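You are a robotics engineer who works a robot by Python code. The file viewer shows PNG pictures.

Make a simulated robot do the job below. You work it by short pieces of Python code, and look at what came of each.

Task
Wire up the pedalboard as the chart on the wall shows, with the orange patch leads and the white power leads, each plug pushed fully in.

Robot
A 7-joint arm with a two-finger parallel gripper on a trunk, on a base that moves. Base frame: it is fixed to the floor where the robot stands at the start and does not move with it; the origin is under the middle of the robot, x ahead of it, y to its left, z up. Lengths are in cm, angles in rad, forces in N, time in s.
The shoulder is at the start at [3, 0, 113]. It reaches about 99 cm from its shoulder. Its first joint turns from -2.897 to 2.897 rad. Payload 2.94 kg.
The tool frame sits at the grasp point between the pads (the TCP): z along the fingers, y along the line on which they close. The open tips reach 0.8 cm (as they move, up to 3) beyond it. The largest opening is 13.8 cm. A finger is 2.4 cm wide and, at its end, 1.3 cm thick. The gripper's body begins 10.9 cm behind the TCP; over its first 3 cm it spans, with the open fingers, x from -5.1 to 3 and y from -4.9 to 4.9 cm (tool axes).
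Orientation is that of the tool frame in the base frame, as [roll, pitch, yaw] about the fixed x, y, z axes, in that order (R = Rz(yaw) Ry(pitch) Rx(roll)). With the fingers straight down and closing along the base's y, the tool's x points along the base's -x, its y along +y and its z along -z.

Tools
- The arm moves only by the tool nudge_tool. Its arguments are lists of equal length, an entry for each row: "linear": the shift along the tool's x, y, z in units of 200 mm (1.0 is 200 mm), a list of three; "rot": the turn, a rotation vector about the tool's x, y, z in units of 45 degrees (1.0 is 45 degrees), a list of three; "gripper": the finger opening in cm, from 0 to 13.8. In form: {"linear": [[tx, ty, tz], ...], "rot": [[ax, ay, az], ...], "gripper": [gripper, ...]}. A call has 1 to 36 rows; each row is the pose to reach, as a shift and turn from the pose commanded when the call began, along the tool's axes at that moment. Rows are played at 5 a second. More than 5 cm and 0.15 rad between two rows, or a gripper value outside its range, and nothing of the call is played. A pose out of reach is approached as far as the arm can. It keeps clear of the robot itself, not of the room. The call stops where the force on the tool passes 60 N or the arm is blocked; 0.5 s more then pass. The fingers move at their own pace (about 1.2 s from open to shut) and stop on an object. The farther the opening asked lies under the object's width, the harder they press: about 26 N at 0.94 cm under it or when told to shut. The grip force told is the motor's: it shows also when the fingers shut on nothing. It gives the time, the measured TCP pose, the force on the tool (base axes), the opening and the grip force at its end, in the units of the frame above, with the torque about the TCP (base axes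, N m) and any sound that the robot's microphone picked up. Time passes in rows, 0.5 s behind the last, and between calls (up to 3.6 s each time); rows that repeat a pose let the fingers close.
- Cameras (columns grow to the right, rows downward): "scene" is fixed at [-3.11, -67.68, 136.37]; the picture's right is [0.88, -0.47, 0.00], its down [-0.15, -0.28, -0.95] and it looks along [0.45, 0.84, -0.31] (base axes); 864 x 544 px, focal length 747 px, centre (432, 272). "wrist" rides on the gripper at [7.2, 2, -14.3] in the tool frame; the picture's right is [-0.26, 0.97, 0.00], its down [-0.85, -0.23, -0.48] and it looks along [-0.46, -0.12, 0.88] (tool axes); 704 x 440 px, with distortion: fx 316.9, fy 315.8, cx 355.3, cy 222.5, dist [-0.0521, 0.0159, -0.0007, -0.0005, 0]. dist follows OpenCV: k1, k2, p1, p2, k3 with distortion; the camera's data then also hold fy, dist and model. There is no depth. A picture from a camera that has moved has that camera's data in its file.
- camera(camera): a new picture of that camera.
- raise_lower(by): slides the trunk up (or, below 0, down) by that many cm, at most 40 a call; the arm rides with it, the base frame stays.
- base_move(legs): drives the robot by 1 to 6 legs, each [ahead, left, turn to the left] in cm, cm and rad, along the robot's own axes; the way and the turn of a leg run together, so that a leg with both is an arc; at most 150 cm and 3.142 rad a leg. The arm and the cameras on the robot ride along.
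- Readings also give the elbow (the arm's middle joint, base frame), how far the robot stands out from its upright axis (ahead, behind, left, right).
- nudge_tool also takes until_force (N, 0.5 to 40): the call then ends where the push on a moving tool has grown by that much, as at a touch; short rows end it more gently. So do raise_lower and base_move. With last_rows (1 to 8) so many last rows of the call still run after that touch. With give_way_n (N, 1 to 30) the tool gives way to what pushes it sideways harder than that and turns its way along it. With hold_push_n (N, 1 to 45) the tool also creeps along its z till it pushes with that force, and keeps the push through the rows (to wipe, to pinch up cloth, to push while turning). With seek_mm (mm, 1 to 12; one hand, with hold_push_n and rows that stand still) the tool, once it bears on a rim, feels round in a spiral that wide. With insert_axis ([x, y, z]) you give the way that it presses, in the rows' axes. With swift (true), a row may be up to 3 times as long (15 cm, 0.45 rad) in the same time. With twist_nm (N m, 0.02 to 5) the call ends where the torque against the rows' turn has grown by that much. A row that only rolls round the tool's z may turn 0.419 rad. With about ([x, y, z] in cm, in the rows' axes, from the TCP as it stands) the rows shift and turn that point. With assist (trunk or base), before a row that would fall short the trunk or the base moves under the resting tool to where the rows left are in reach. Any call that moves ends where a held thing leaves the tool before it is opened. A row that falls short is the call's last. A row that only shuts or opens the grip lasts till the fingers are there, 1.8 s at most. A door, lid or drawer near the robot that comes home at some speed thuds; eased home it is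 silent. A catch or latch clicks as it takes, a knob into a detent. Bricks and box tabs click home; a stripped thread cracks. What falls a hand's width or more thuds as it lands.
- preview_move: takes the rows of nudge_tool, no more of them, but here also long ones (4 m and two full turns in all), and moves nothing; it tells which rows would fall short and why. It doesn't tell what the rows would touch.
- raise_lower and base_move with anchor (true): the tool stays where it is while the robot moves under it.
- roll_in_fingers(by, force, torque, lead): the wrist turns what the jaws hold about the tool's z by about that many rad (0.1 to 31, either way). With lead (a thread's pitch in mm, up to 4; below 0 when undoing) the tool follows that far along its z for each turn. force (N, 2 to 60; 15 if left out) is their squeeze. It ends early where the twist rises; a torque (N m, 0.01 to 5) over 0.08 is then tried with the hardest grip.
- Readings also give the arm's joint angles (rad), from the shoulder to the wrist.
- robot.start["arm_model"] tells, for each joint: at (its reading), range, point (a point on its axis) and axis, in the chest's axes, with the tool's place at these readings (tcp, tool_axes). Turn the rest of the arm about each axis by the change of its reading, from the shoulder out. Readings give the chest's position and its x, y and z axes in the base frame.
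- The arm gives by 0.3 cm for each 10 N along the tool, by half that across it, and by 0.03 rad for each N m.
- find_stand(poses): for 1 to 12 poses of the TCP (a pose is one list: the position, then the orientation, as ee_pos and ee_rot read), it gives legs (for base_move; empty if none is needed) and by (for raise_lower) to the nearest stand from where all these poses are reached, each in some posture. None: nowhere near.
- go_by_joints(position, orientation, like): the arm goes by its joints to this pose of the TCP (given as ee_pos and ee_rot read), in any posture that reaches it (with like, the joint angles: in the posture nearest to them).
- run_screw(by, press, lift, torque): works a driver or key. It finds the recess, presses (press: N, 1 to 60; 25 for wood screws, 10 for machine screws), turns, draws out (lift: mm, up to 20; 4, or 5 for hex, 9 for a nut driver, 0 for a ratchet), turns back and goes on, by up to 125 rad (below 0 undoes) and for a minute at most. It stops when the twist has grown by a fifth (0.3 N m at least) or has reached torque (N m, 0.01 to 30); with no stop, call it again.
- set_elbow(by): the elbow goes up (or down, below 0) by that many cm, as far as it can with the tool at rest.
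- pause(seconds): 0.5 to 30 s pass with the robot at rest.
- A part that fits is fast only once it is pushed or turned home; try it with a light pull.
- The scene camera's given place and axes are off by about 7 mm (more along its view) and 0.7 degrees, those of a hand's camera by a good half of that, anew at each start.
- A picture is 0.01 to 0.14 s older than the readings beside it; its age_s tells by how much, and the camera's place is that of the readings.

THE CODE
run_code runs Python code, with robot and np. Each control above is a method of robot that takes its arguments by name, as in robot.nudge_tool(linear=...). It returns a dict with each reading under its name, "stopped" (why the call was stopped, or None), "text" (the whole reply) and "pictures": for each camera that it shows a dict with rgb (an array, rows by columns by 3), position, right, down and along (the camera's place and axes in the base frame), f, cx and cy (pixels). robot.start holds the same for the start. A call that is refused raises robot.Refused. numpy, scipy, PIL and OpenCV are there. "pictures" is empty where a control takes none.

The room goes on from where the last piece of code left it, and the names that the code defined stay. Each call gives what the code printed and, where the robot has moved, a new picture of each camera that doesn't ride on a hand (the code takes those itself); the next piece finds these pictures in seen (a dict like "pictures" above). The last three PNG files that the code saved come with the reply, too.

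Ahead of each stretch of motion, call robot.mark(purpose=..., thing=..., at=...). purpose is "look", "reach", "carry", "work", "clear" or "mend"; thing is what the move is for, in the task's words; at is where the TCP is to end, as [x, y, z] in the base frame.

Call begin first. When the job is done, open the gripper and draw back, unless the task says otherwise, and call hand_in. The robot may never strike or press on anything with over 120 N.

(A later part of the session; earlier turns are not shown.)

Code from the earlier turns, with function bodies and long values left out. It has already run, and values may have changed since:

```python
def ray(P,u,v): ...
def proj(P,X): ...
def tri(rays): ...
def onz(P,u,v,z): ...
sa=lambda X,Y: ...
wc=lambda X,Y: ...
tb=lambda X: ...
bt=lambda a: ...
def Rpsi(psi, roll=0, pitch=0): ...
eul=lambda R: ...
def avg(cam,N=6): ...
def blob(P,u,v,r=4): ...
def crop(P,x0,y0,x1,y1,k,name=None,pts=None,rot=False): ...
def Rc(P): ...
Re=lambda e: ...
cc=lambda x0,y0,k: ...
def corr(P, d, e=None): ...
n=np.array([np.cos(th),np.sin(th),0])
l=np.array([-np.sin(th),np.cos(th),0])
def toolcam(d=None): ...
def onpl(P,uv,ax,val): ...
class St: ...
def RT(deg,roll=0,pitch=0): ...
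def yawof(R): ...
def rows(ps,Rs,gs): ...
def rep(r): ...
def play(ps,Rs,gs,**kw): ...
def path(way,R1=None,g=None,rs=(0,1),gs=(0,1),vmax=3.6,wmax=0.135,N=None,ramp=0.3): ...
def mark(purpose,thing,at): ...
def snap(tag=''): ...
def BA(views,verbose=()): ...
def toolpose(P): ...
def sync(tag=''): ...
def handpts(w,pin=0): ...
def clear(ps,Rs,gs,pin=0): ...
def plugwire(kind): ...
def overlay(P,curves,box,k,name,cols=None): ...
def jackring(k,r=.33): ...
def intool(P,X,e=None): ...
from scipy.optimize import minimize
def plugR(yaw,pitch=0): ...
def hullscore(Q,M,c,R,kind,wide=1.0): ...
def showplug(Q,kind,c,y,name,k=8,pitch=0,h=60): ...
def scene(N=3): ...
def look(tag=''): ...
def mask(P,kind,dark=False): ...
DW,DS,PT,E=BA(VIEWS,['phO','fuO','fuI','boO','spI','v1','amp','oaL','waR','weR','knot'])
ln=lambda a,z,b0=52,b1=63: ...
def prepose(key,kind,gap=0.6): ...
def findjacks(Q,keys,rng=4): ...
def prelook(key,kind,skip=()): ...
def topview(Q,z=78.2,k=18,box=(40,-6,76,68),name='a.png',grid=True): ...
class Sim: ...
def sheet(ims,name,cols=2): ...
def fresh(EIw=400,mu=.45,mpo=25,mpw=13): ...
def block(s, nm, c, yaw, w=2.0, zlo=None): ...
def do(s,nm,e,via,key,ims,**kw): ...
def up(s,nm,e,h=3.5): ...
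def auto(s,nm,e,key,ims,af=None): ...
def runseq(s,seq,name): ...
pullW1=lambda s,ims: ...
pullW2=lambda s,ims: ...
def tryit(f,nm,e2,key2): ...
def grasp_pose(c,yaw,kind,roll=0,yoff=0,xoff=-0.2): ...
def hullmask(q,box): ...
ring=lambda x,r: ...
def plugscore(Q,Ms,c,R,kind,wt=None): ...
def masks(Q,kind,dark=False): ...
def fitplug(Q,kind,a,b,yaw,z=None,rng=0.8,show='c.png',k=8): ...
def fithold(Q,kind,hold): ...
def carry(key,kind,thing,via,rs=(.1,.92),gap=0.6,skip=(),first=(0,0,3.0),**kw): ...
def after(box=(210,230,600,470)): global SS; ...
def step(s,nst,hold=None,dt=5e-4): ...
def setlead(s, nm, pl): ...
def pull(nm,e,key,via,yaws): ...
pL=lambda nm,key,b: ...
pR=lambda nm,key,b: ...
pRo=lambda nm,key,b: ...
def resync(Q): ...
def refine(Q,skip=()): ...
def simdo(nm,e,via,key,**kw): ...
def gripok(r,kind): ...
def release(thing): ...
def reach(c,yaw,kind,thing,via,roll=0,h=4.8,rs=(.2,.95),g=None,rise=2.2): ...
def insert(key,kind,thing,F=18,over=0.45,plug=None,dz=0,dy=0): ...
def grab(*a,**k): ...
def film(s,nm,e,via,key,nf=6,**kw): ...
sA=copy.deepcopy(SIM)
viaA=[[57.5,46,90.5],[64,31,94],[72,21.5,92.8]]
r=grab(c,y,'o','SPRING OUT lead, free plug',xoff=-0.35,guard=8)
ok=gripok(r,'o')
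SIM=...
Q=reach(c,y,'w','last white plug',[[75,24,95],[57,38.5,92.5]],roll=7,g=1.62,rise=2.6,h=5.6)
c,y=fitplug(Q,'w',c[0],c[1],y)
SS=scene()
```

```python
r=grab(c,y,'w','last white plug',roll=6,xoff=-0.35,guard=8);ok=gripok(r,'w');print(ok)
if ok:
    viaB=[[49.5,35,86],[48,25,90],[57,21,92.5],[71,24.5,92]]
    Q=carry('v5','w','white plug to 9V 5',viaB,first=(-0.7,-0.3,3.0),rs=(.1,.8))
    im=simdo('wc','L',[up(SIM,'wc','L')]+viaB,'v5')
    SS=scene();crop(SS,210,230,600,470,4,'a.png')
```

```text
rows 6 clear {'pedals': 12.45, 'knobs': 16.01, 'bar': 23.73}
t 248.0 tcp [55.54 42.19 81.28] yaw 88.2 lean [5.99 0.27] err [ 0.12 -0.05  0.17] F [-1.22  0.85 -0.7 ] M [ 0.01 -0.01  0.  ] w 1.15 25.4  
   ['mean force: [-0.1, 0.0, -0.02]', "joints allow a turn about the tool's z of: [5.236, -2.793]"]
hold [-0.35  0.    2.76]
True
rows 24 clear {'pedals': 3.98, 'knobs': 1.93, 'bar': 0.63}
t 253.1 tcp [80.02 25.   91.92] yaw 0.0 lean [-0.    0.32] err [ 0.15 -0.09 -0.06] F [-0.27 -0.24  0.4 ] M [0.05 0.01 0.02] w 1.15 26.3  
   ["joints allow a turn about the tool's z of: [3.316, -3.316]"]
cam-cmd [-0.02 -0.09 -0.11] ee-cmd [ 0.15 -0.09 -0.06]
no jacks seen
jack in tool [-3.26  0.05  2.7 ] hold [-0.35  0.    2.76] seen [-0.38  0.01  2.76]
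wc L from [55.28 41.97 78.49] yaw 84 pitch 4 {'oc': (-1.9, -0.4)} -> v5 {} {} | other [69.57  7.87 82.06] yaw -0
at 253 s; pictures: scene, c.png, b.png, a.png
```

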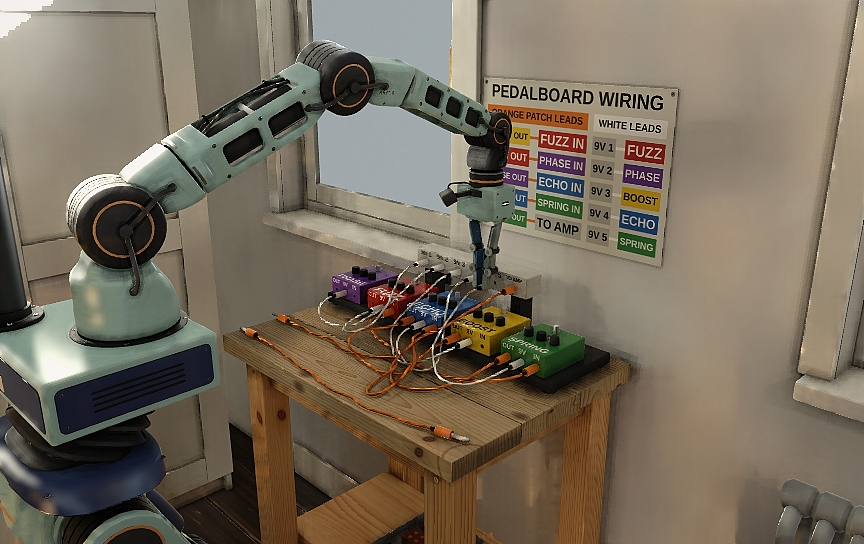

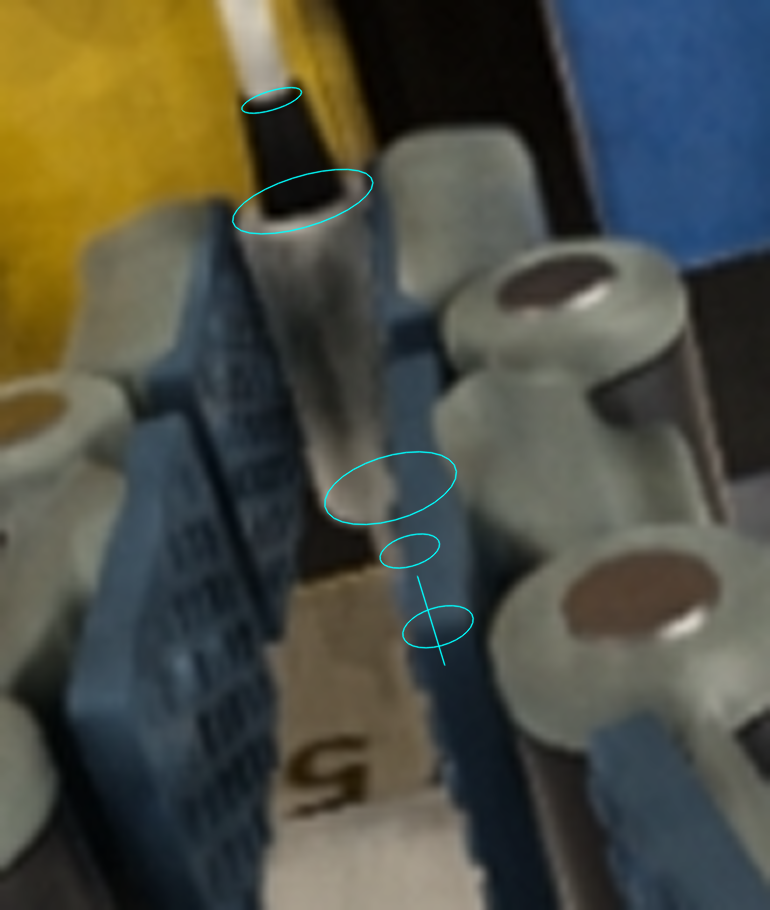

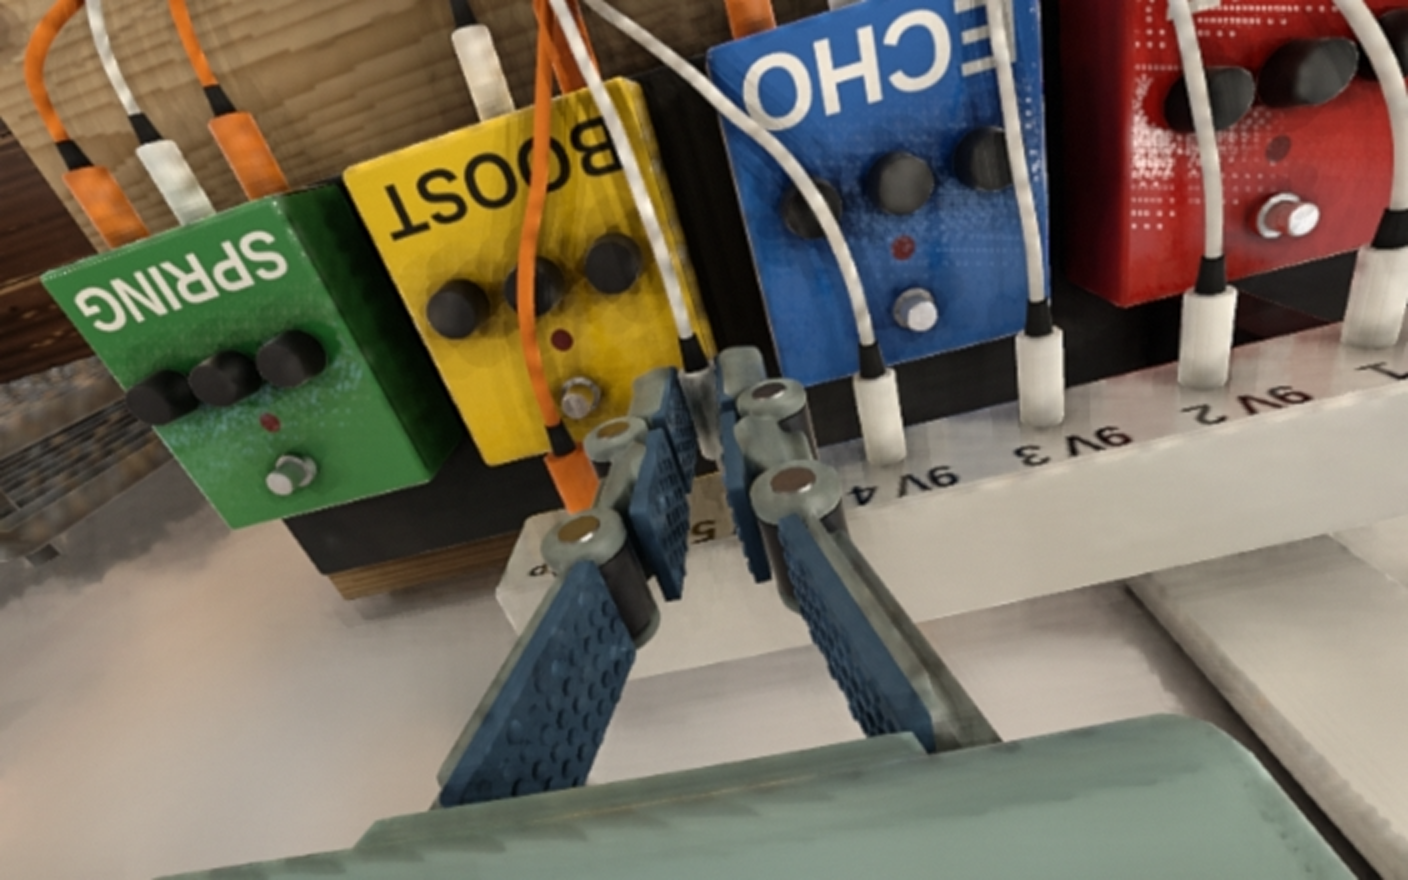

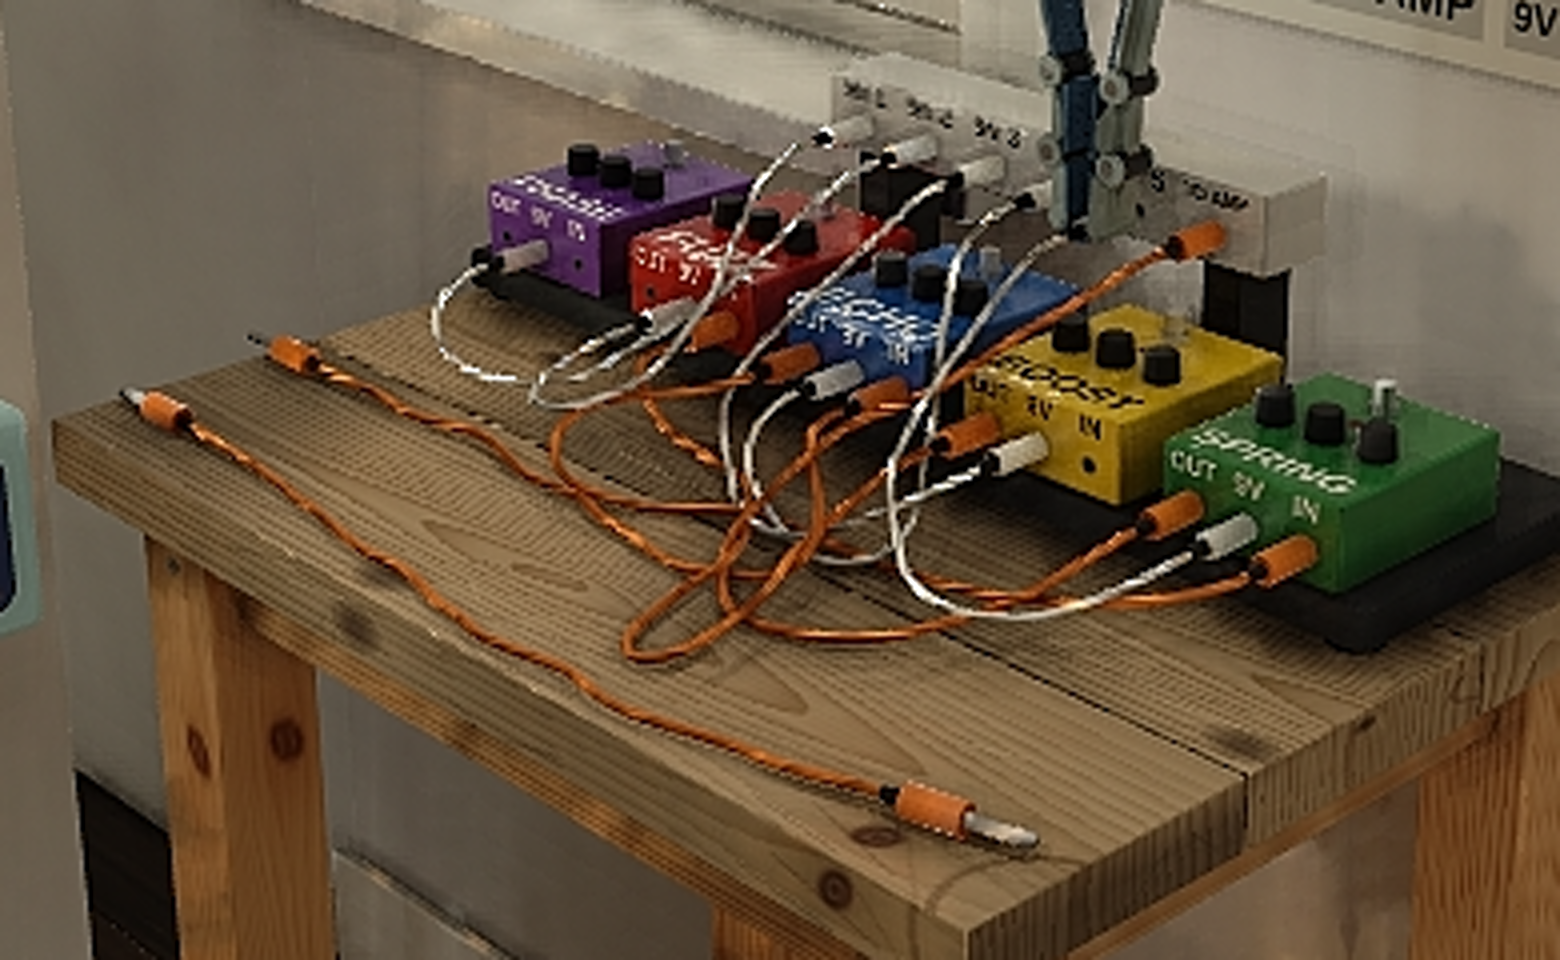

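```python
def seated(Q,keys):
    out={}
    for k in keys:
        kind='w' if (k[0]=='v' or k[-1]=='9') else 'o'
        Ms=masks(Q,kind);c0=PT[k]-1.4*n
        f=lambda x:-plugscore(Q,Ms,c0+x[0]*n+x[1]*l,plugR(0),kind)
        o=minimize(f,[0,0],method='Nelder-Mead',options=dict(initial_simplex=[[0,0],[.15,0],[0,.15]],xatol=.003,fatol=.02));out[k]=o.x.round(2).tolist()
    return out
def wires(Q,keys):
    W=[]
    for k in keys:
        kind='w' if (k[0]=='v' or k[-1]=='9') else 'o'
        W+=[proj(Q,PT[k]-1.4*n+w_@plugR(0).T) for w_ in plugwire(kind)[:3]]
    return W
print(seated(Q,['v2','v3','v4']))
overlay(Q,wires(Q,['v2','v3','v4','amp']),(260,110,640,280),4,'a.png')
```

```text
{'v2': [0.08, 0.01], 'v3': [0.02, 0.0], 'v4': [0.01, 0.03]}
at 253 s; pictures: a.png
```

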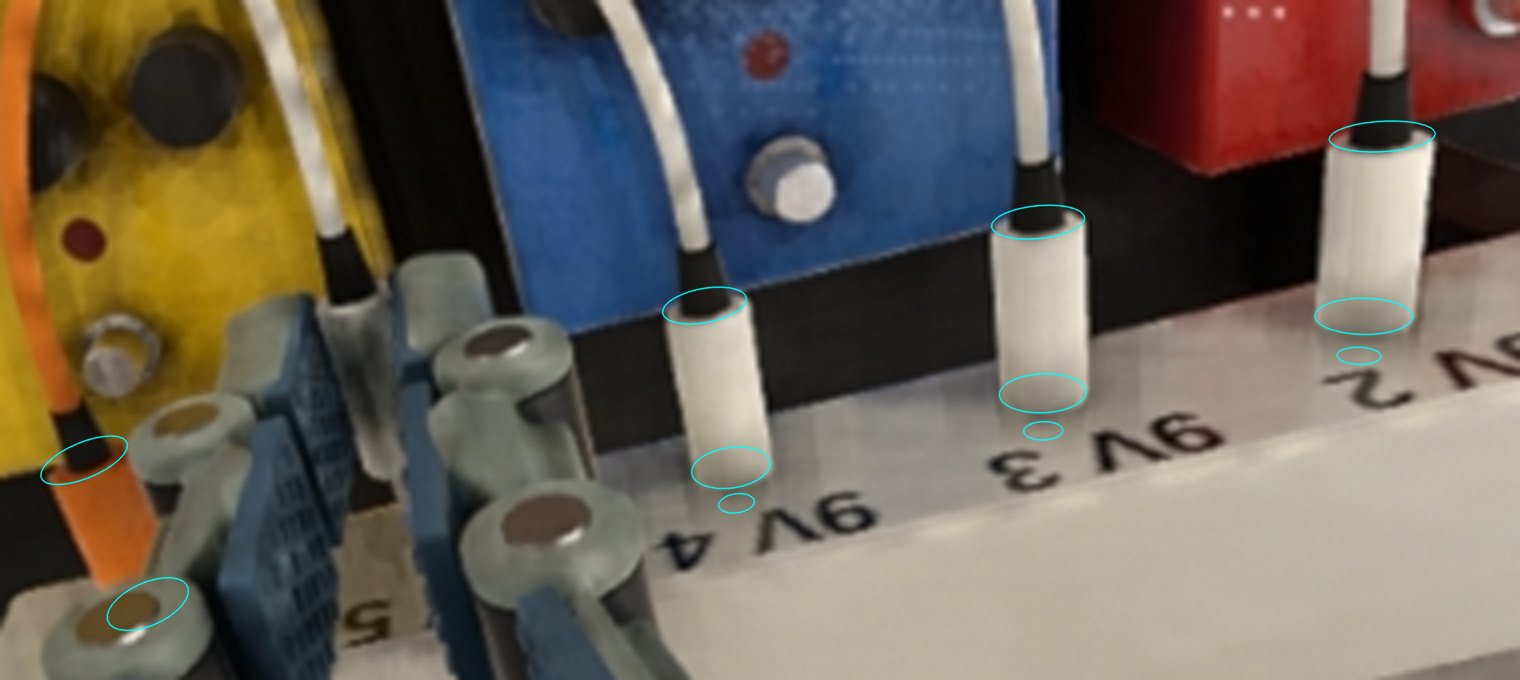

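```python
print(insert('v5','w','white plug into 9V 5')); after()
```

```text
travel 1.44 gap 0.49 side [0.   0.07 0.06]
t 254.7 tcp [81.5  25.15 92.32] yaw 0.1 lean [-0.4   0.32] err [-0.3   0.05  0.34] F [-7.57  1.13  2.4 ] M [0.04 0.14 0.03] w 1.15 25.3  
   ["joints allow a turn about the tool's z of: [3.316, -3.142]", 'heard: snap']
past home by 0.15
t 255.4 tcp [81.45 25.15 92.28] yaw 0.0 lean [0.52 0.21] err [0.25 0.05 0.3 ] F [6.24 0.47 1.7 ] M [-0.02 -0.15  0.  ] w 1.15 26.4  
   ["joints allow a turn about the tool's z of: [3.316, -3.316]"]
True
at 255 s; pictures: scene, c.png, a.png, b.png
```

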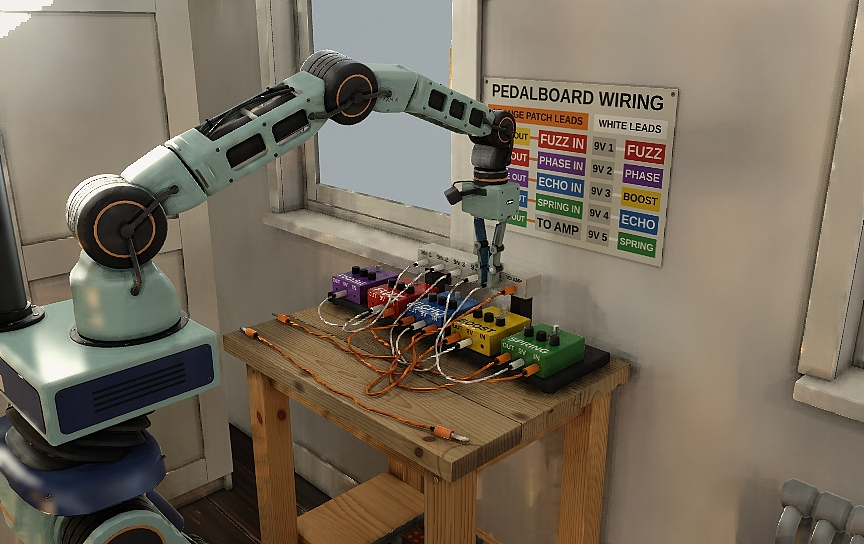

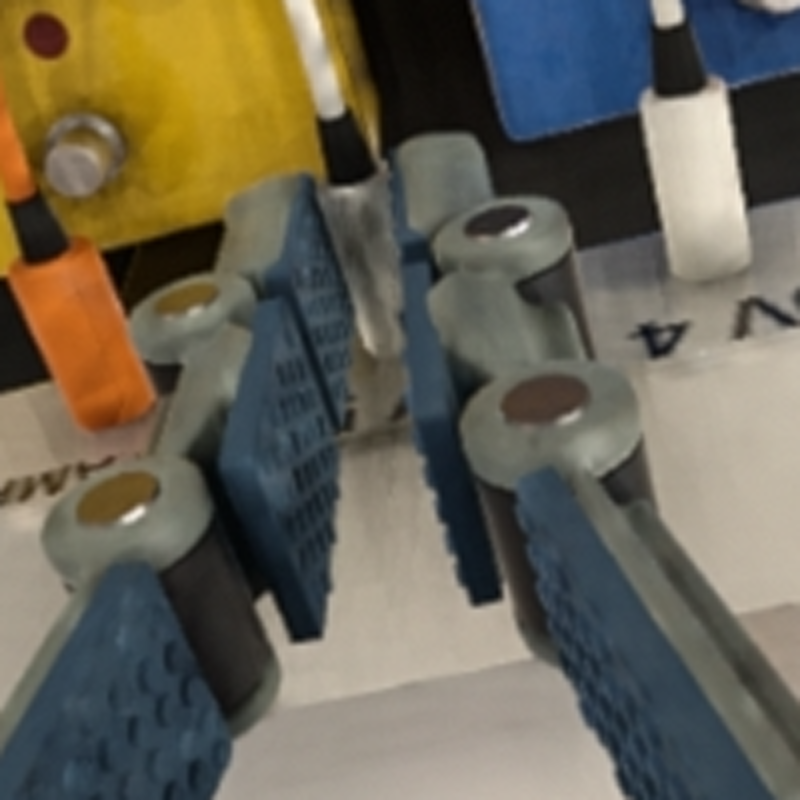

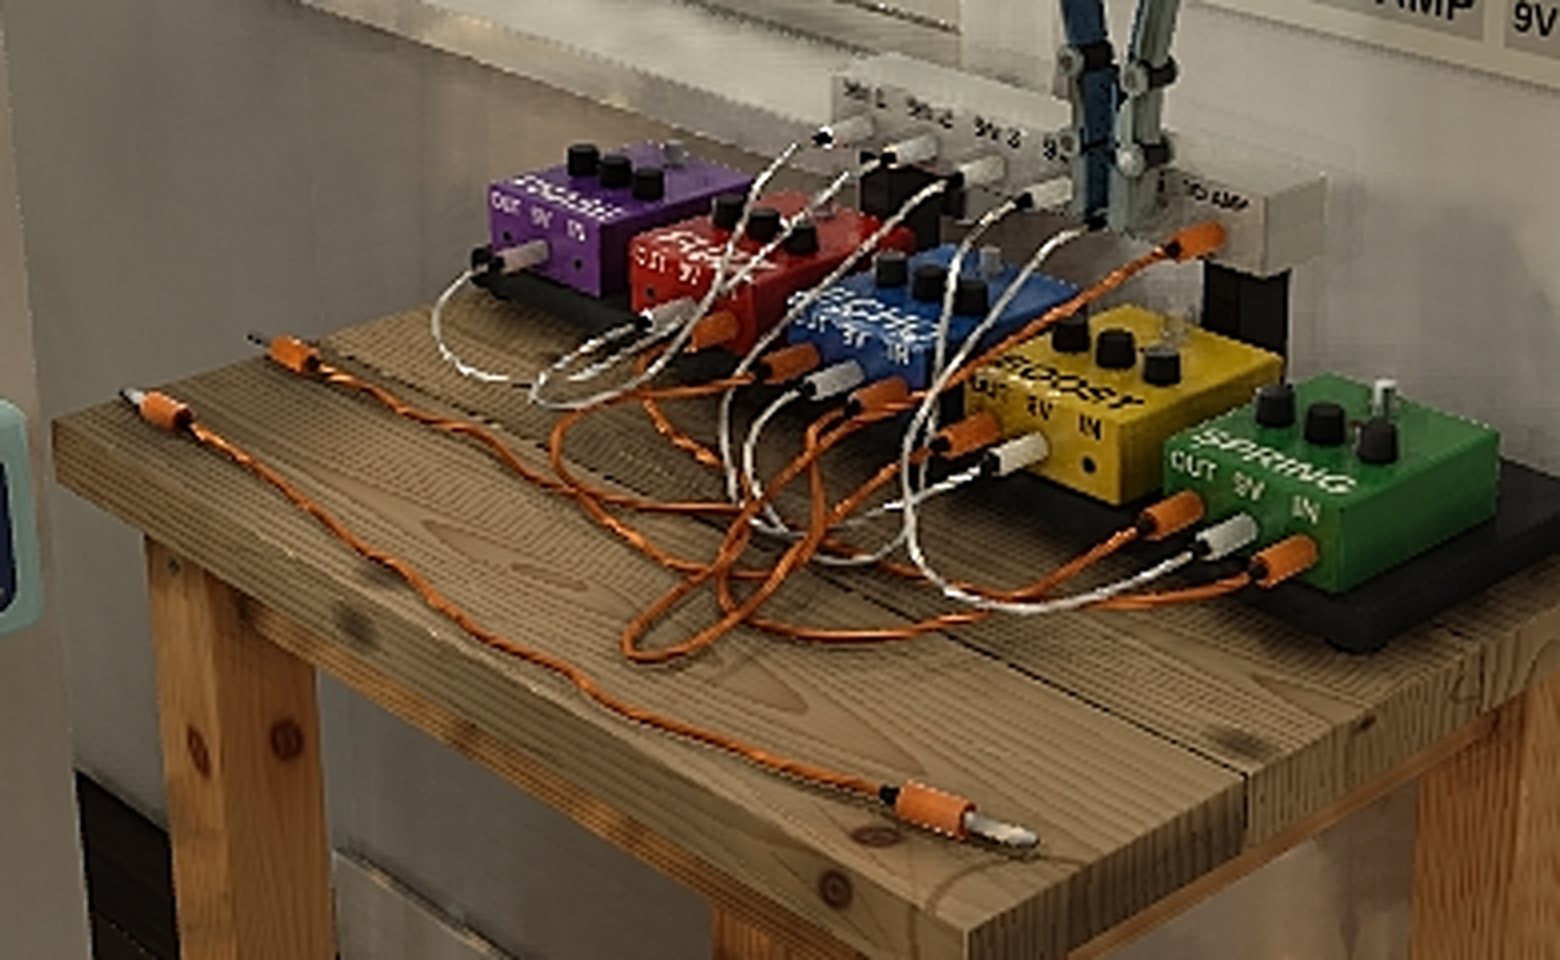

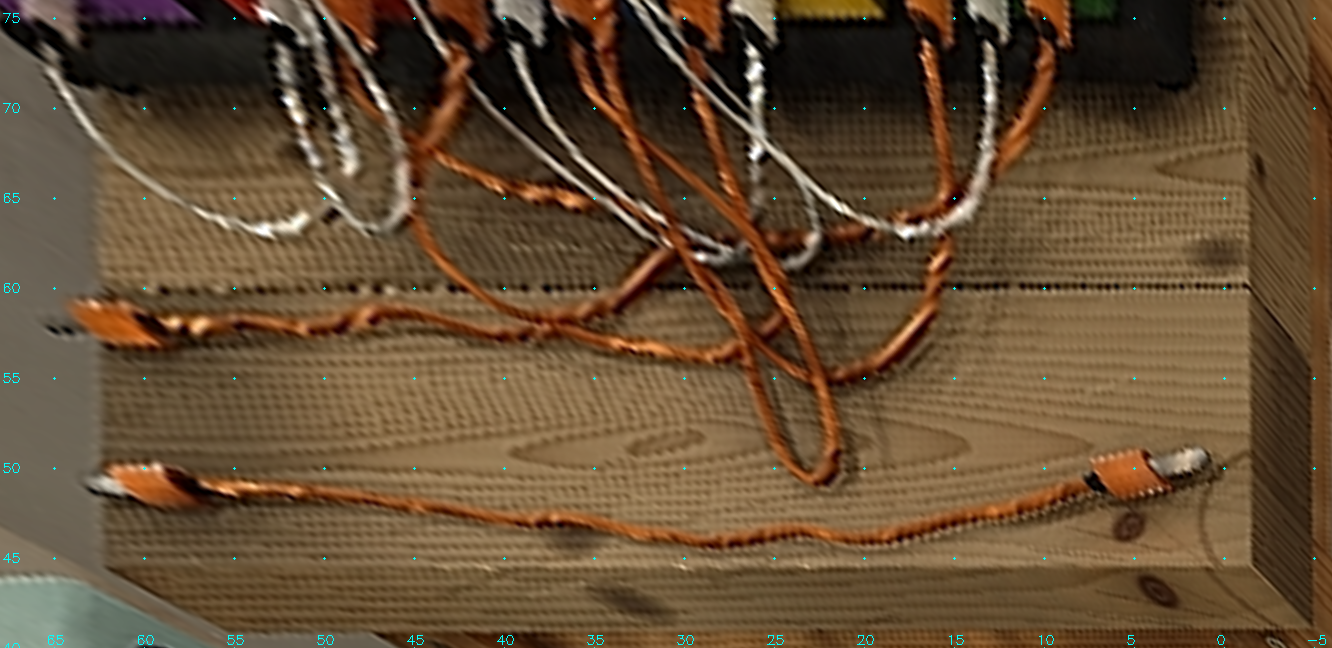

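```python
c,y=fitplug(SS,'o',57.8,60.8,92,show=None);y=(y+92)/2
release('white plug in 9V 5')
Q=reach(c,y,'o','ECHO IN lead, free plug',[[76,30,95.6],[61.5,54,92]],roll=0,rise=2.6)
c,y=fitplug(Q,'o',c[0],c[1],y)
```

```text
plug [57.54 60.43 78.56] yaw 89.2 score 12
t 255.9 tcp [81.46 25.14 92.07] yaw 0.1 lean [0.06 0.26] err [0.14 0.02 0.09] F [-0.17  0.15 -0.4 ] M [ 0.01  0.01 -0.02] w 1.96 0.0  
   ["joints allow a turn about the tool's z of: [3.316, -3.316]"]
rows 20 clear {'pedals': 4.56, 'knobs': 2.51, 'bar': 0.24}
t 260.2 tcp [57.67 60.31 85.8 ] yaw 90.5 lean [-0.03 -0.11] err [0.13 0.08 0.03] F [ 0.11 -0.34  0.4 ] M [0.   0.01 0.03] w 1.96 0.0  
   ["joints allow a turn about the tool's z of: [4.712, -2.793]"]
cam-cmd [-0.07  0.25 -0.04] ee-cmd [0.13 0.08 0.03]
jacks {'phO': 0.3, 'phI': 0.1, 'fuO': 0.2} shift [-0.06 -0.03  0.07]
plug [57.53 60.57 78.56] yaw 89.1 score 355
at 260 s; pictures: scene, b.png, c.png
```

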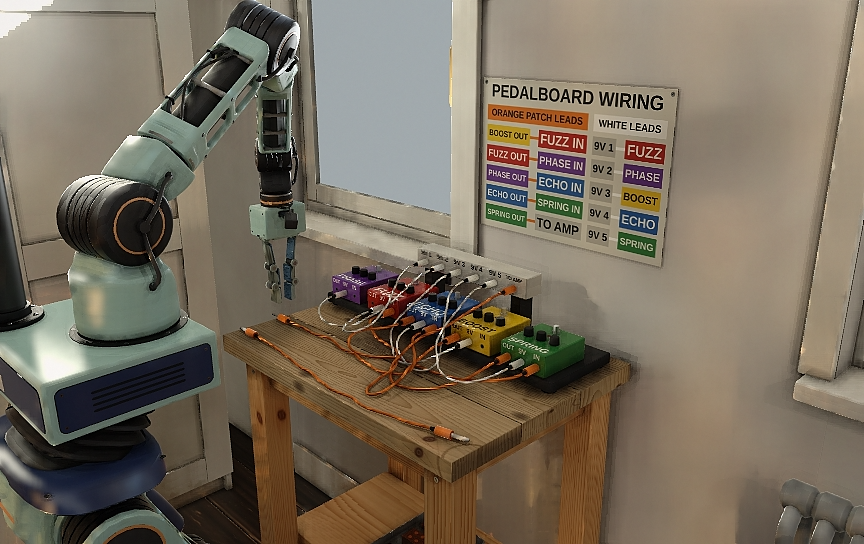

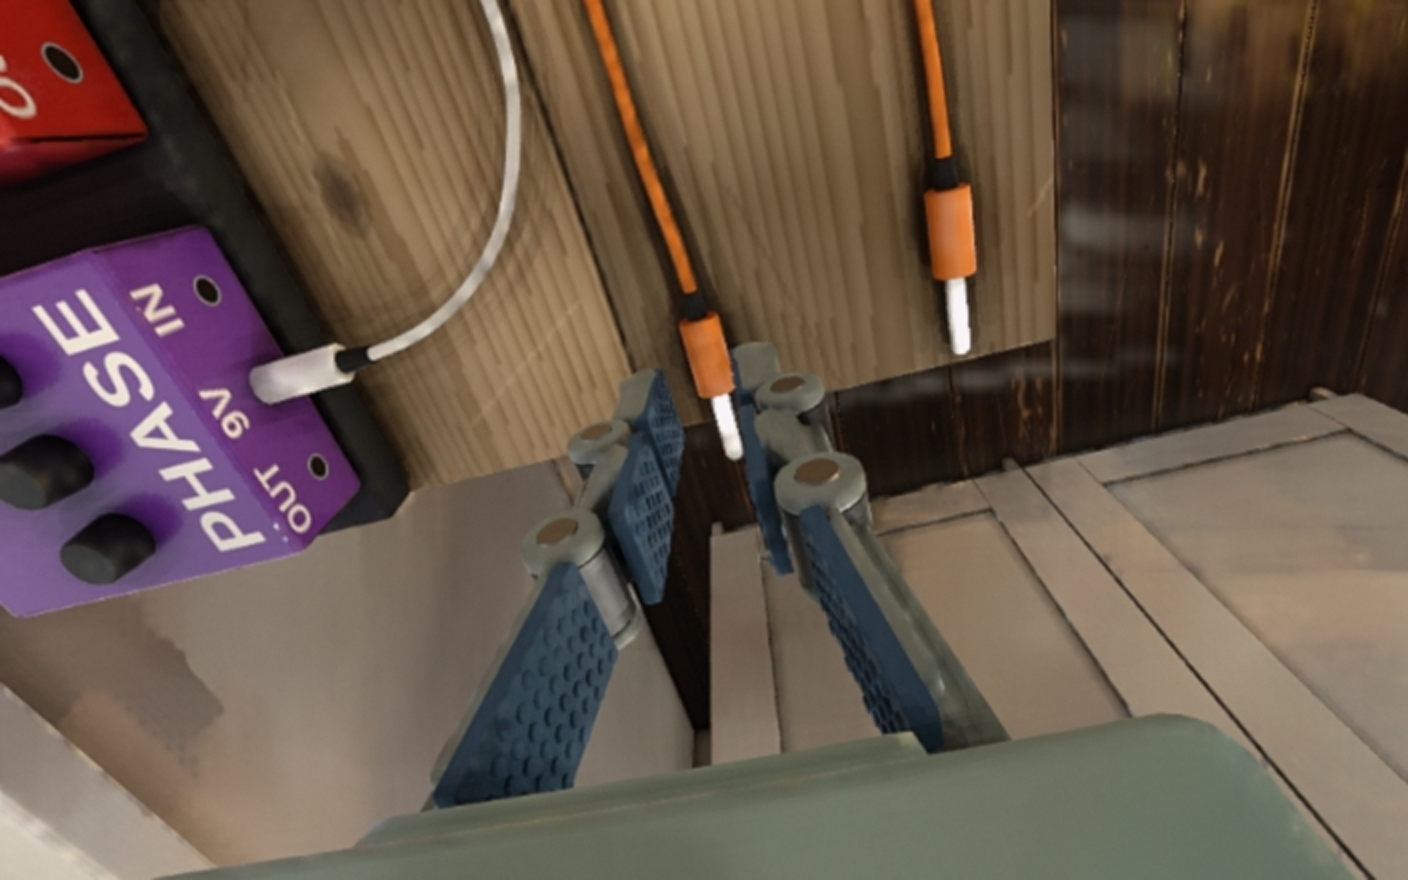

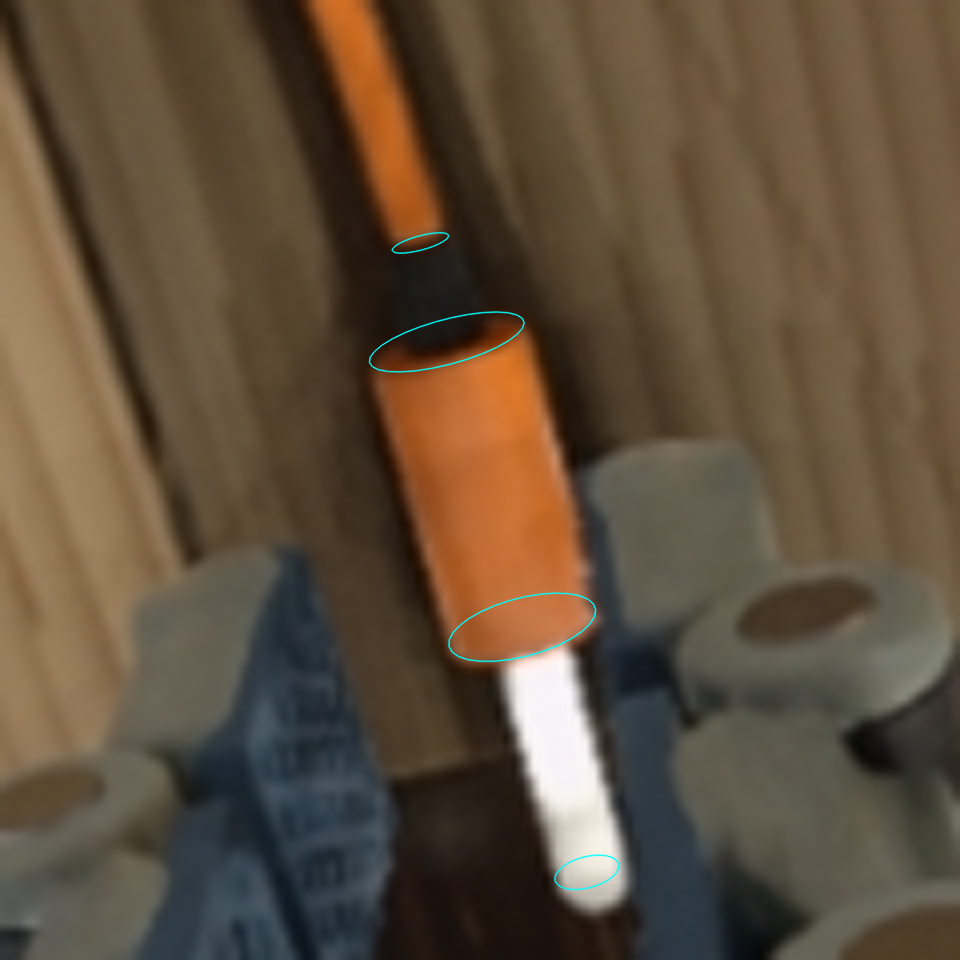

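```python
r=grab(c,y,'o','ECHO IN lead, free plug',guard=8);ok=gripok(r,'o');print(ok)
if ok:
    via=[[61.3,60.0,83.0]]
    Q=carry('phO','o','orange plug to PHASE OUT',via,first=(0.2,-0.1,2.6),rs=(.08,.9))
    im=simdo('oc','L',[up(SIM,'oc','L',2.6)]+via,'phO')
    SS=scene();crop(SS,210,230,600,470,4,'a.png')
```

```text
rows 5 clear {'pedals': 10.06, 'knobs': 12.96, 'bar': 22.96}
t 263.4 tcp [57.71 60.36 81.07] yaw 89.0 lean [0.15 0.34] err [ 0.18 -0.    0.1 ] F [-0.12  1.07  0.6 ] M [ 0.03 -0.03 -0.02] w 1.38 23.5  
   ['mean force: [-0.04, -0.09, -0.17]', "joints allow a turn about the tool's z of: [4.712, -2.793]"]
hold [-0.2   0.    2.44]
True
rows 17 clear {'pedals': 0.44, 'knobs': 4.04, 'bar': 14.75}
t 267.3 tcp [65.73 59.78 84.47] yaw -0.2 lean [-0.11  0.09] err [ 0.07 -0.04 -0.03] F [ 0.64 -0.69  0.3 ] M [-0.01 -0.01  0.03] w 1.38 24.4  
   ["joints allow a turn about the tool's z of: [2.967, -4.189]"]
cam-cmd [ 0.08 -0.09  0.01] ee-cmd [ 0.07 -0.04 -0.03]
jacks {'fuO': 0.1} shift [ 0.   -0.02  0.02]
jack in tool [-5.15  0.09  2.46] hold [-0.2   0.    2.44] seen [-0.07 -0.    2.44]
oc L from [58.44 58.81 78.59] yaw 90 pitch 4 {} -> phO {} {} | other [69.52 29.17 82.06] yaw 0
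at 267 s; pictures: scene, c.png, b.png, a.png
```

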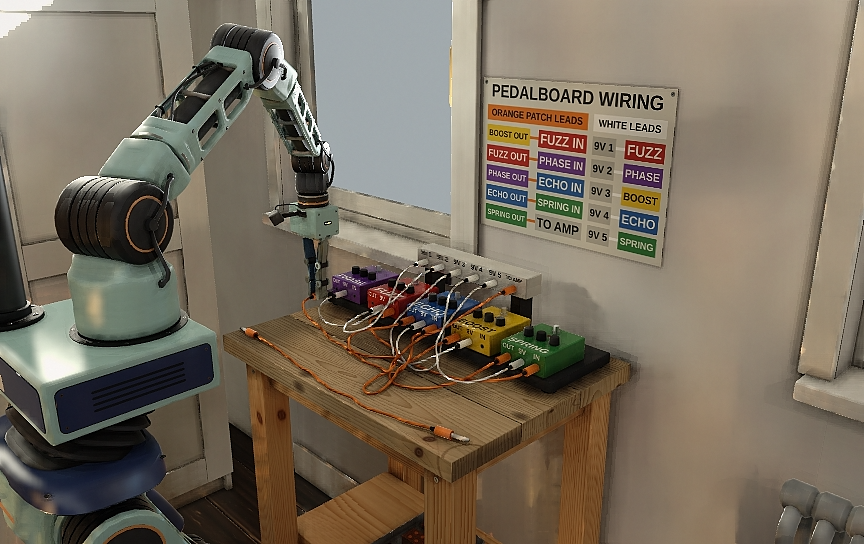

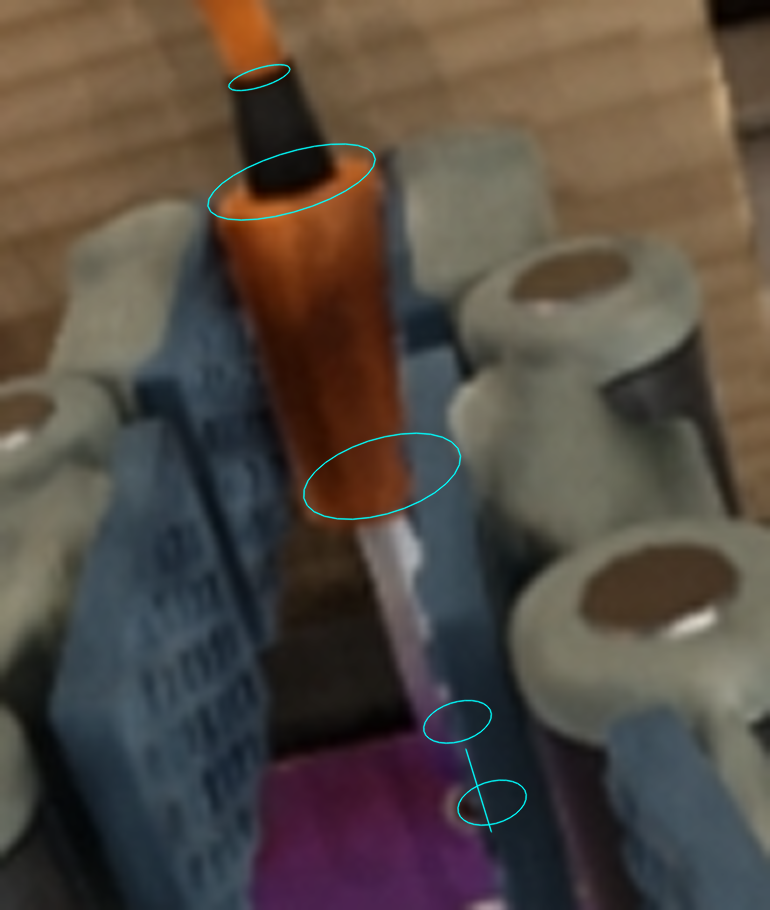

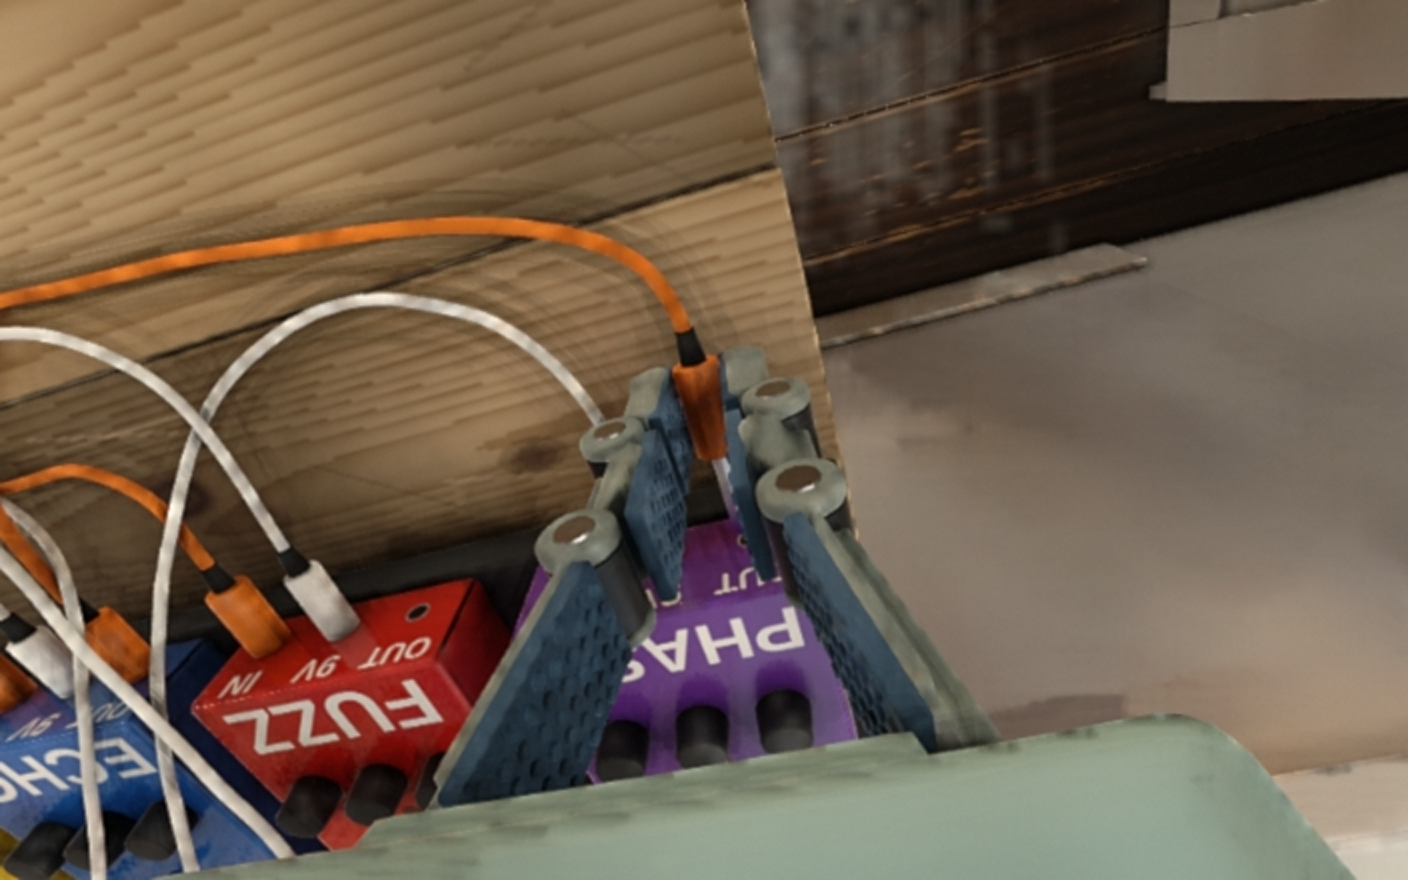

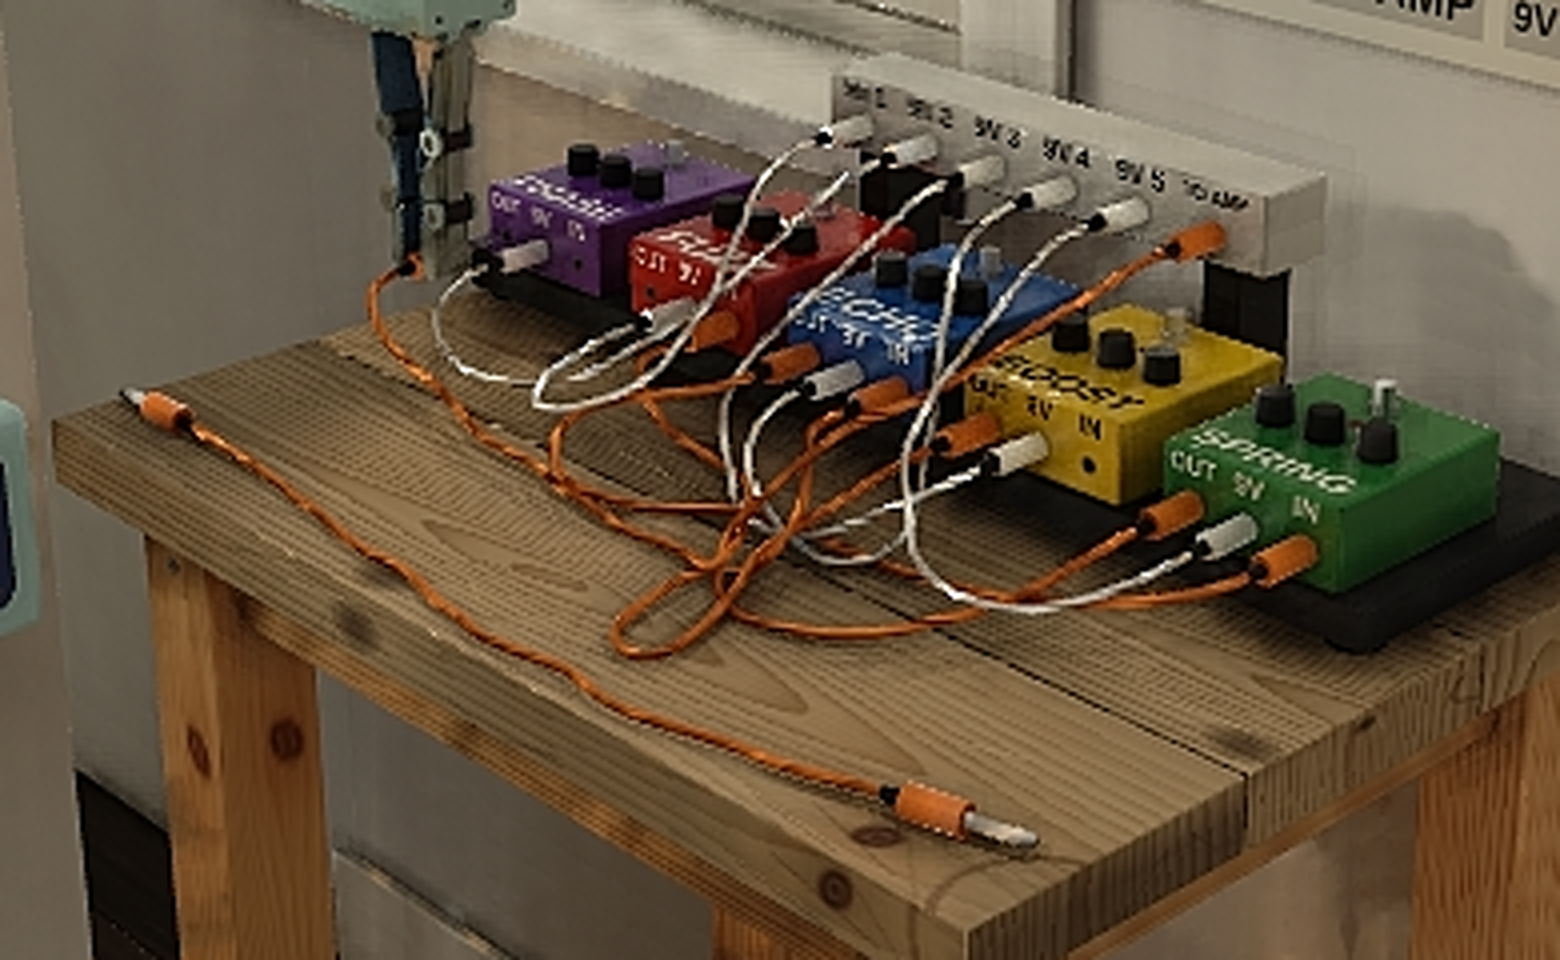

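```python
print(insert('phO','o','orange plug into PHASE OUT')); after()
```

```text
travel 3.69 gap 0.69 side [-0.    0.07 -0.02]
t 269.6 tcp [68.18 59.88 84.34] yaw 0.1 lean [-2.12 -0.32] err [0. 0. 0.] F [-1.71 -1.71  3.1 ] M [ 0.01  0.15 -0.05] w 1.38 24.0 STOP stopped in row 9: the force on the tool changed by as much as was asked; the commanded pose now lies on the row's line, as far along as the tool got
   ["joints allow a turn about the tool's z of: [2.967, -4.014]", "stopped in row 9: the force on the tool changed by as much as was asked; the commanded pose now lies on the row's line, as far along as the tool got"]
past home by -1.23
False
at 270 s; pictures: scene, c.png, a.png, b.png
```

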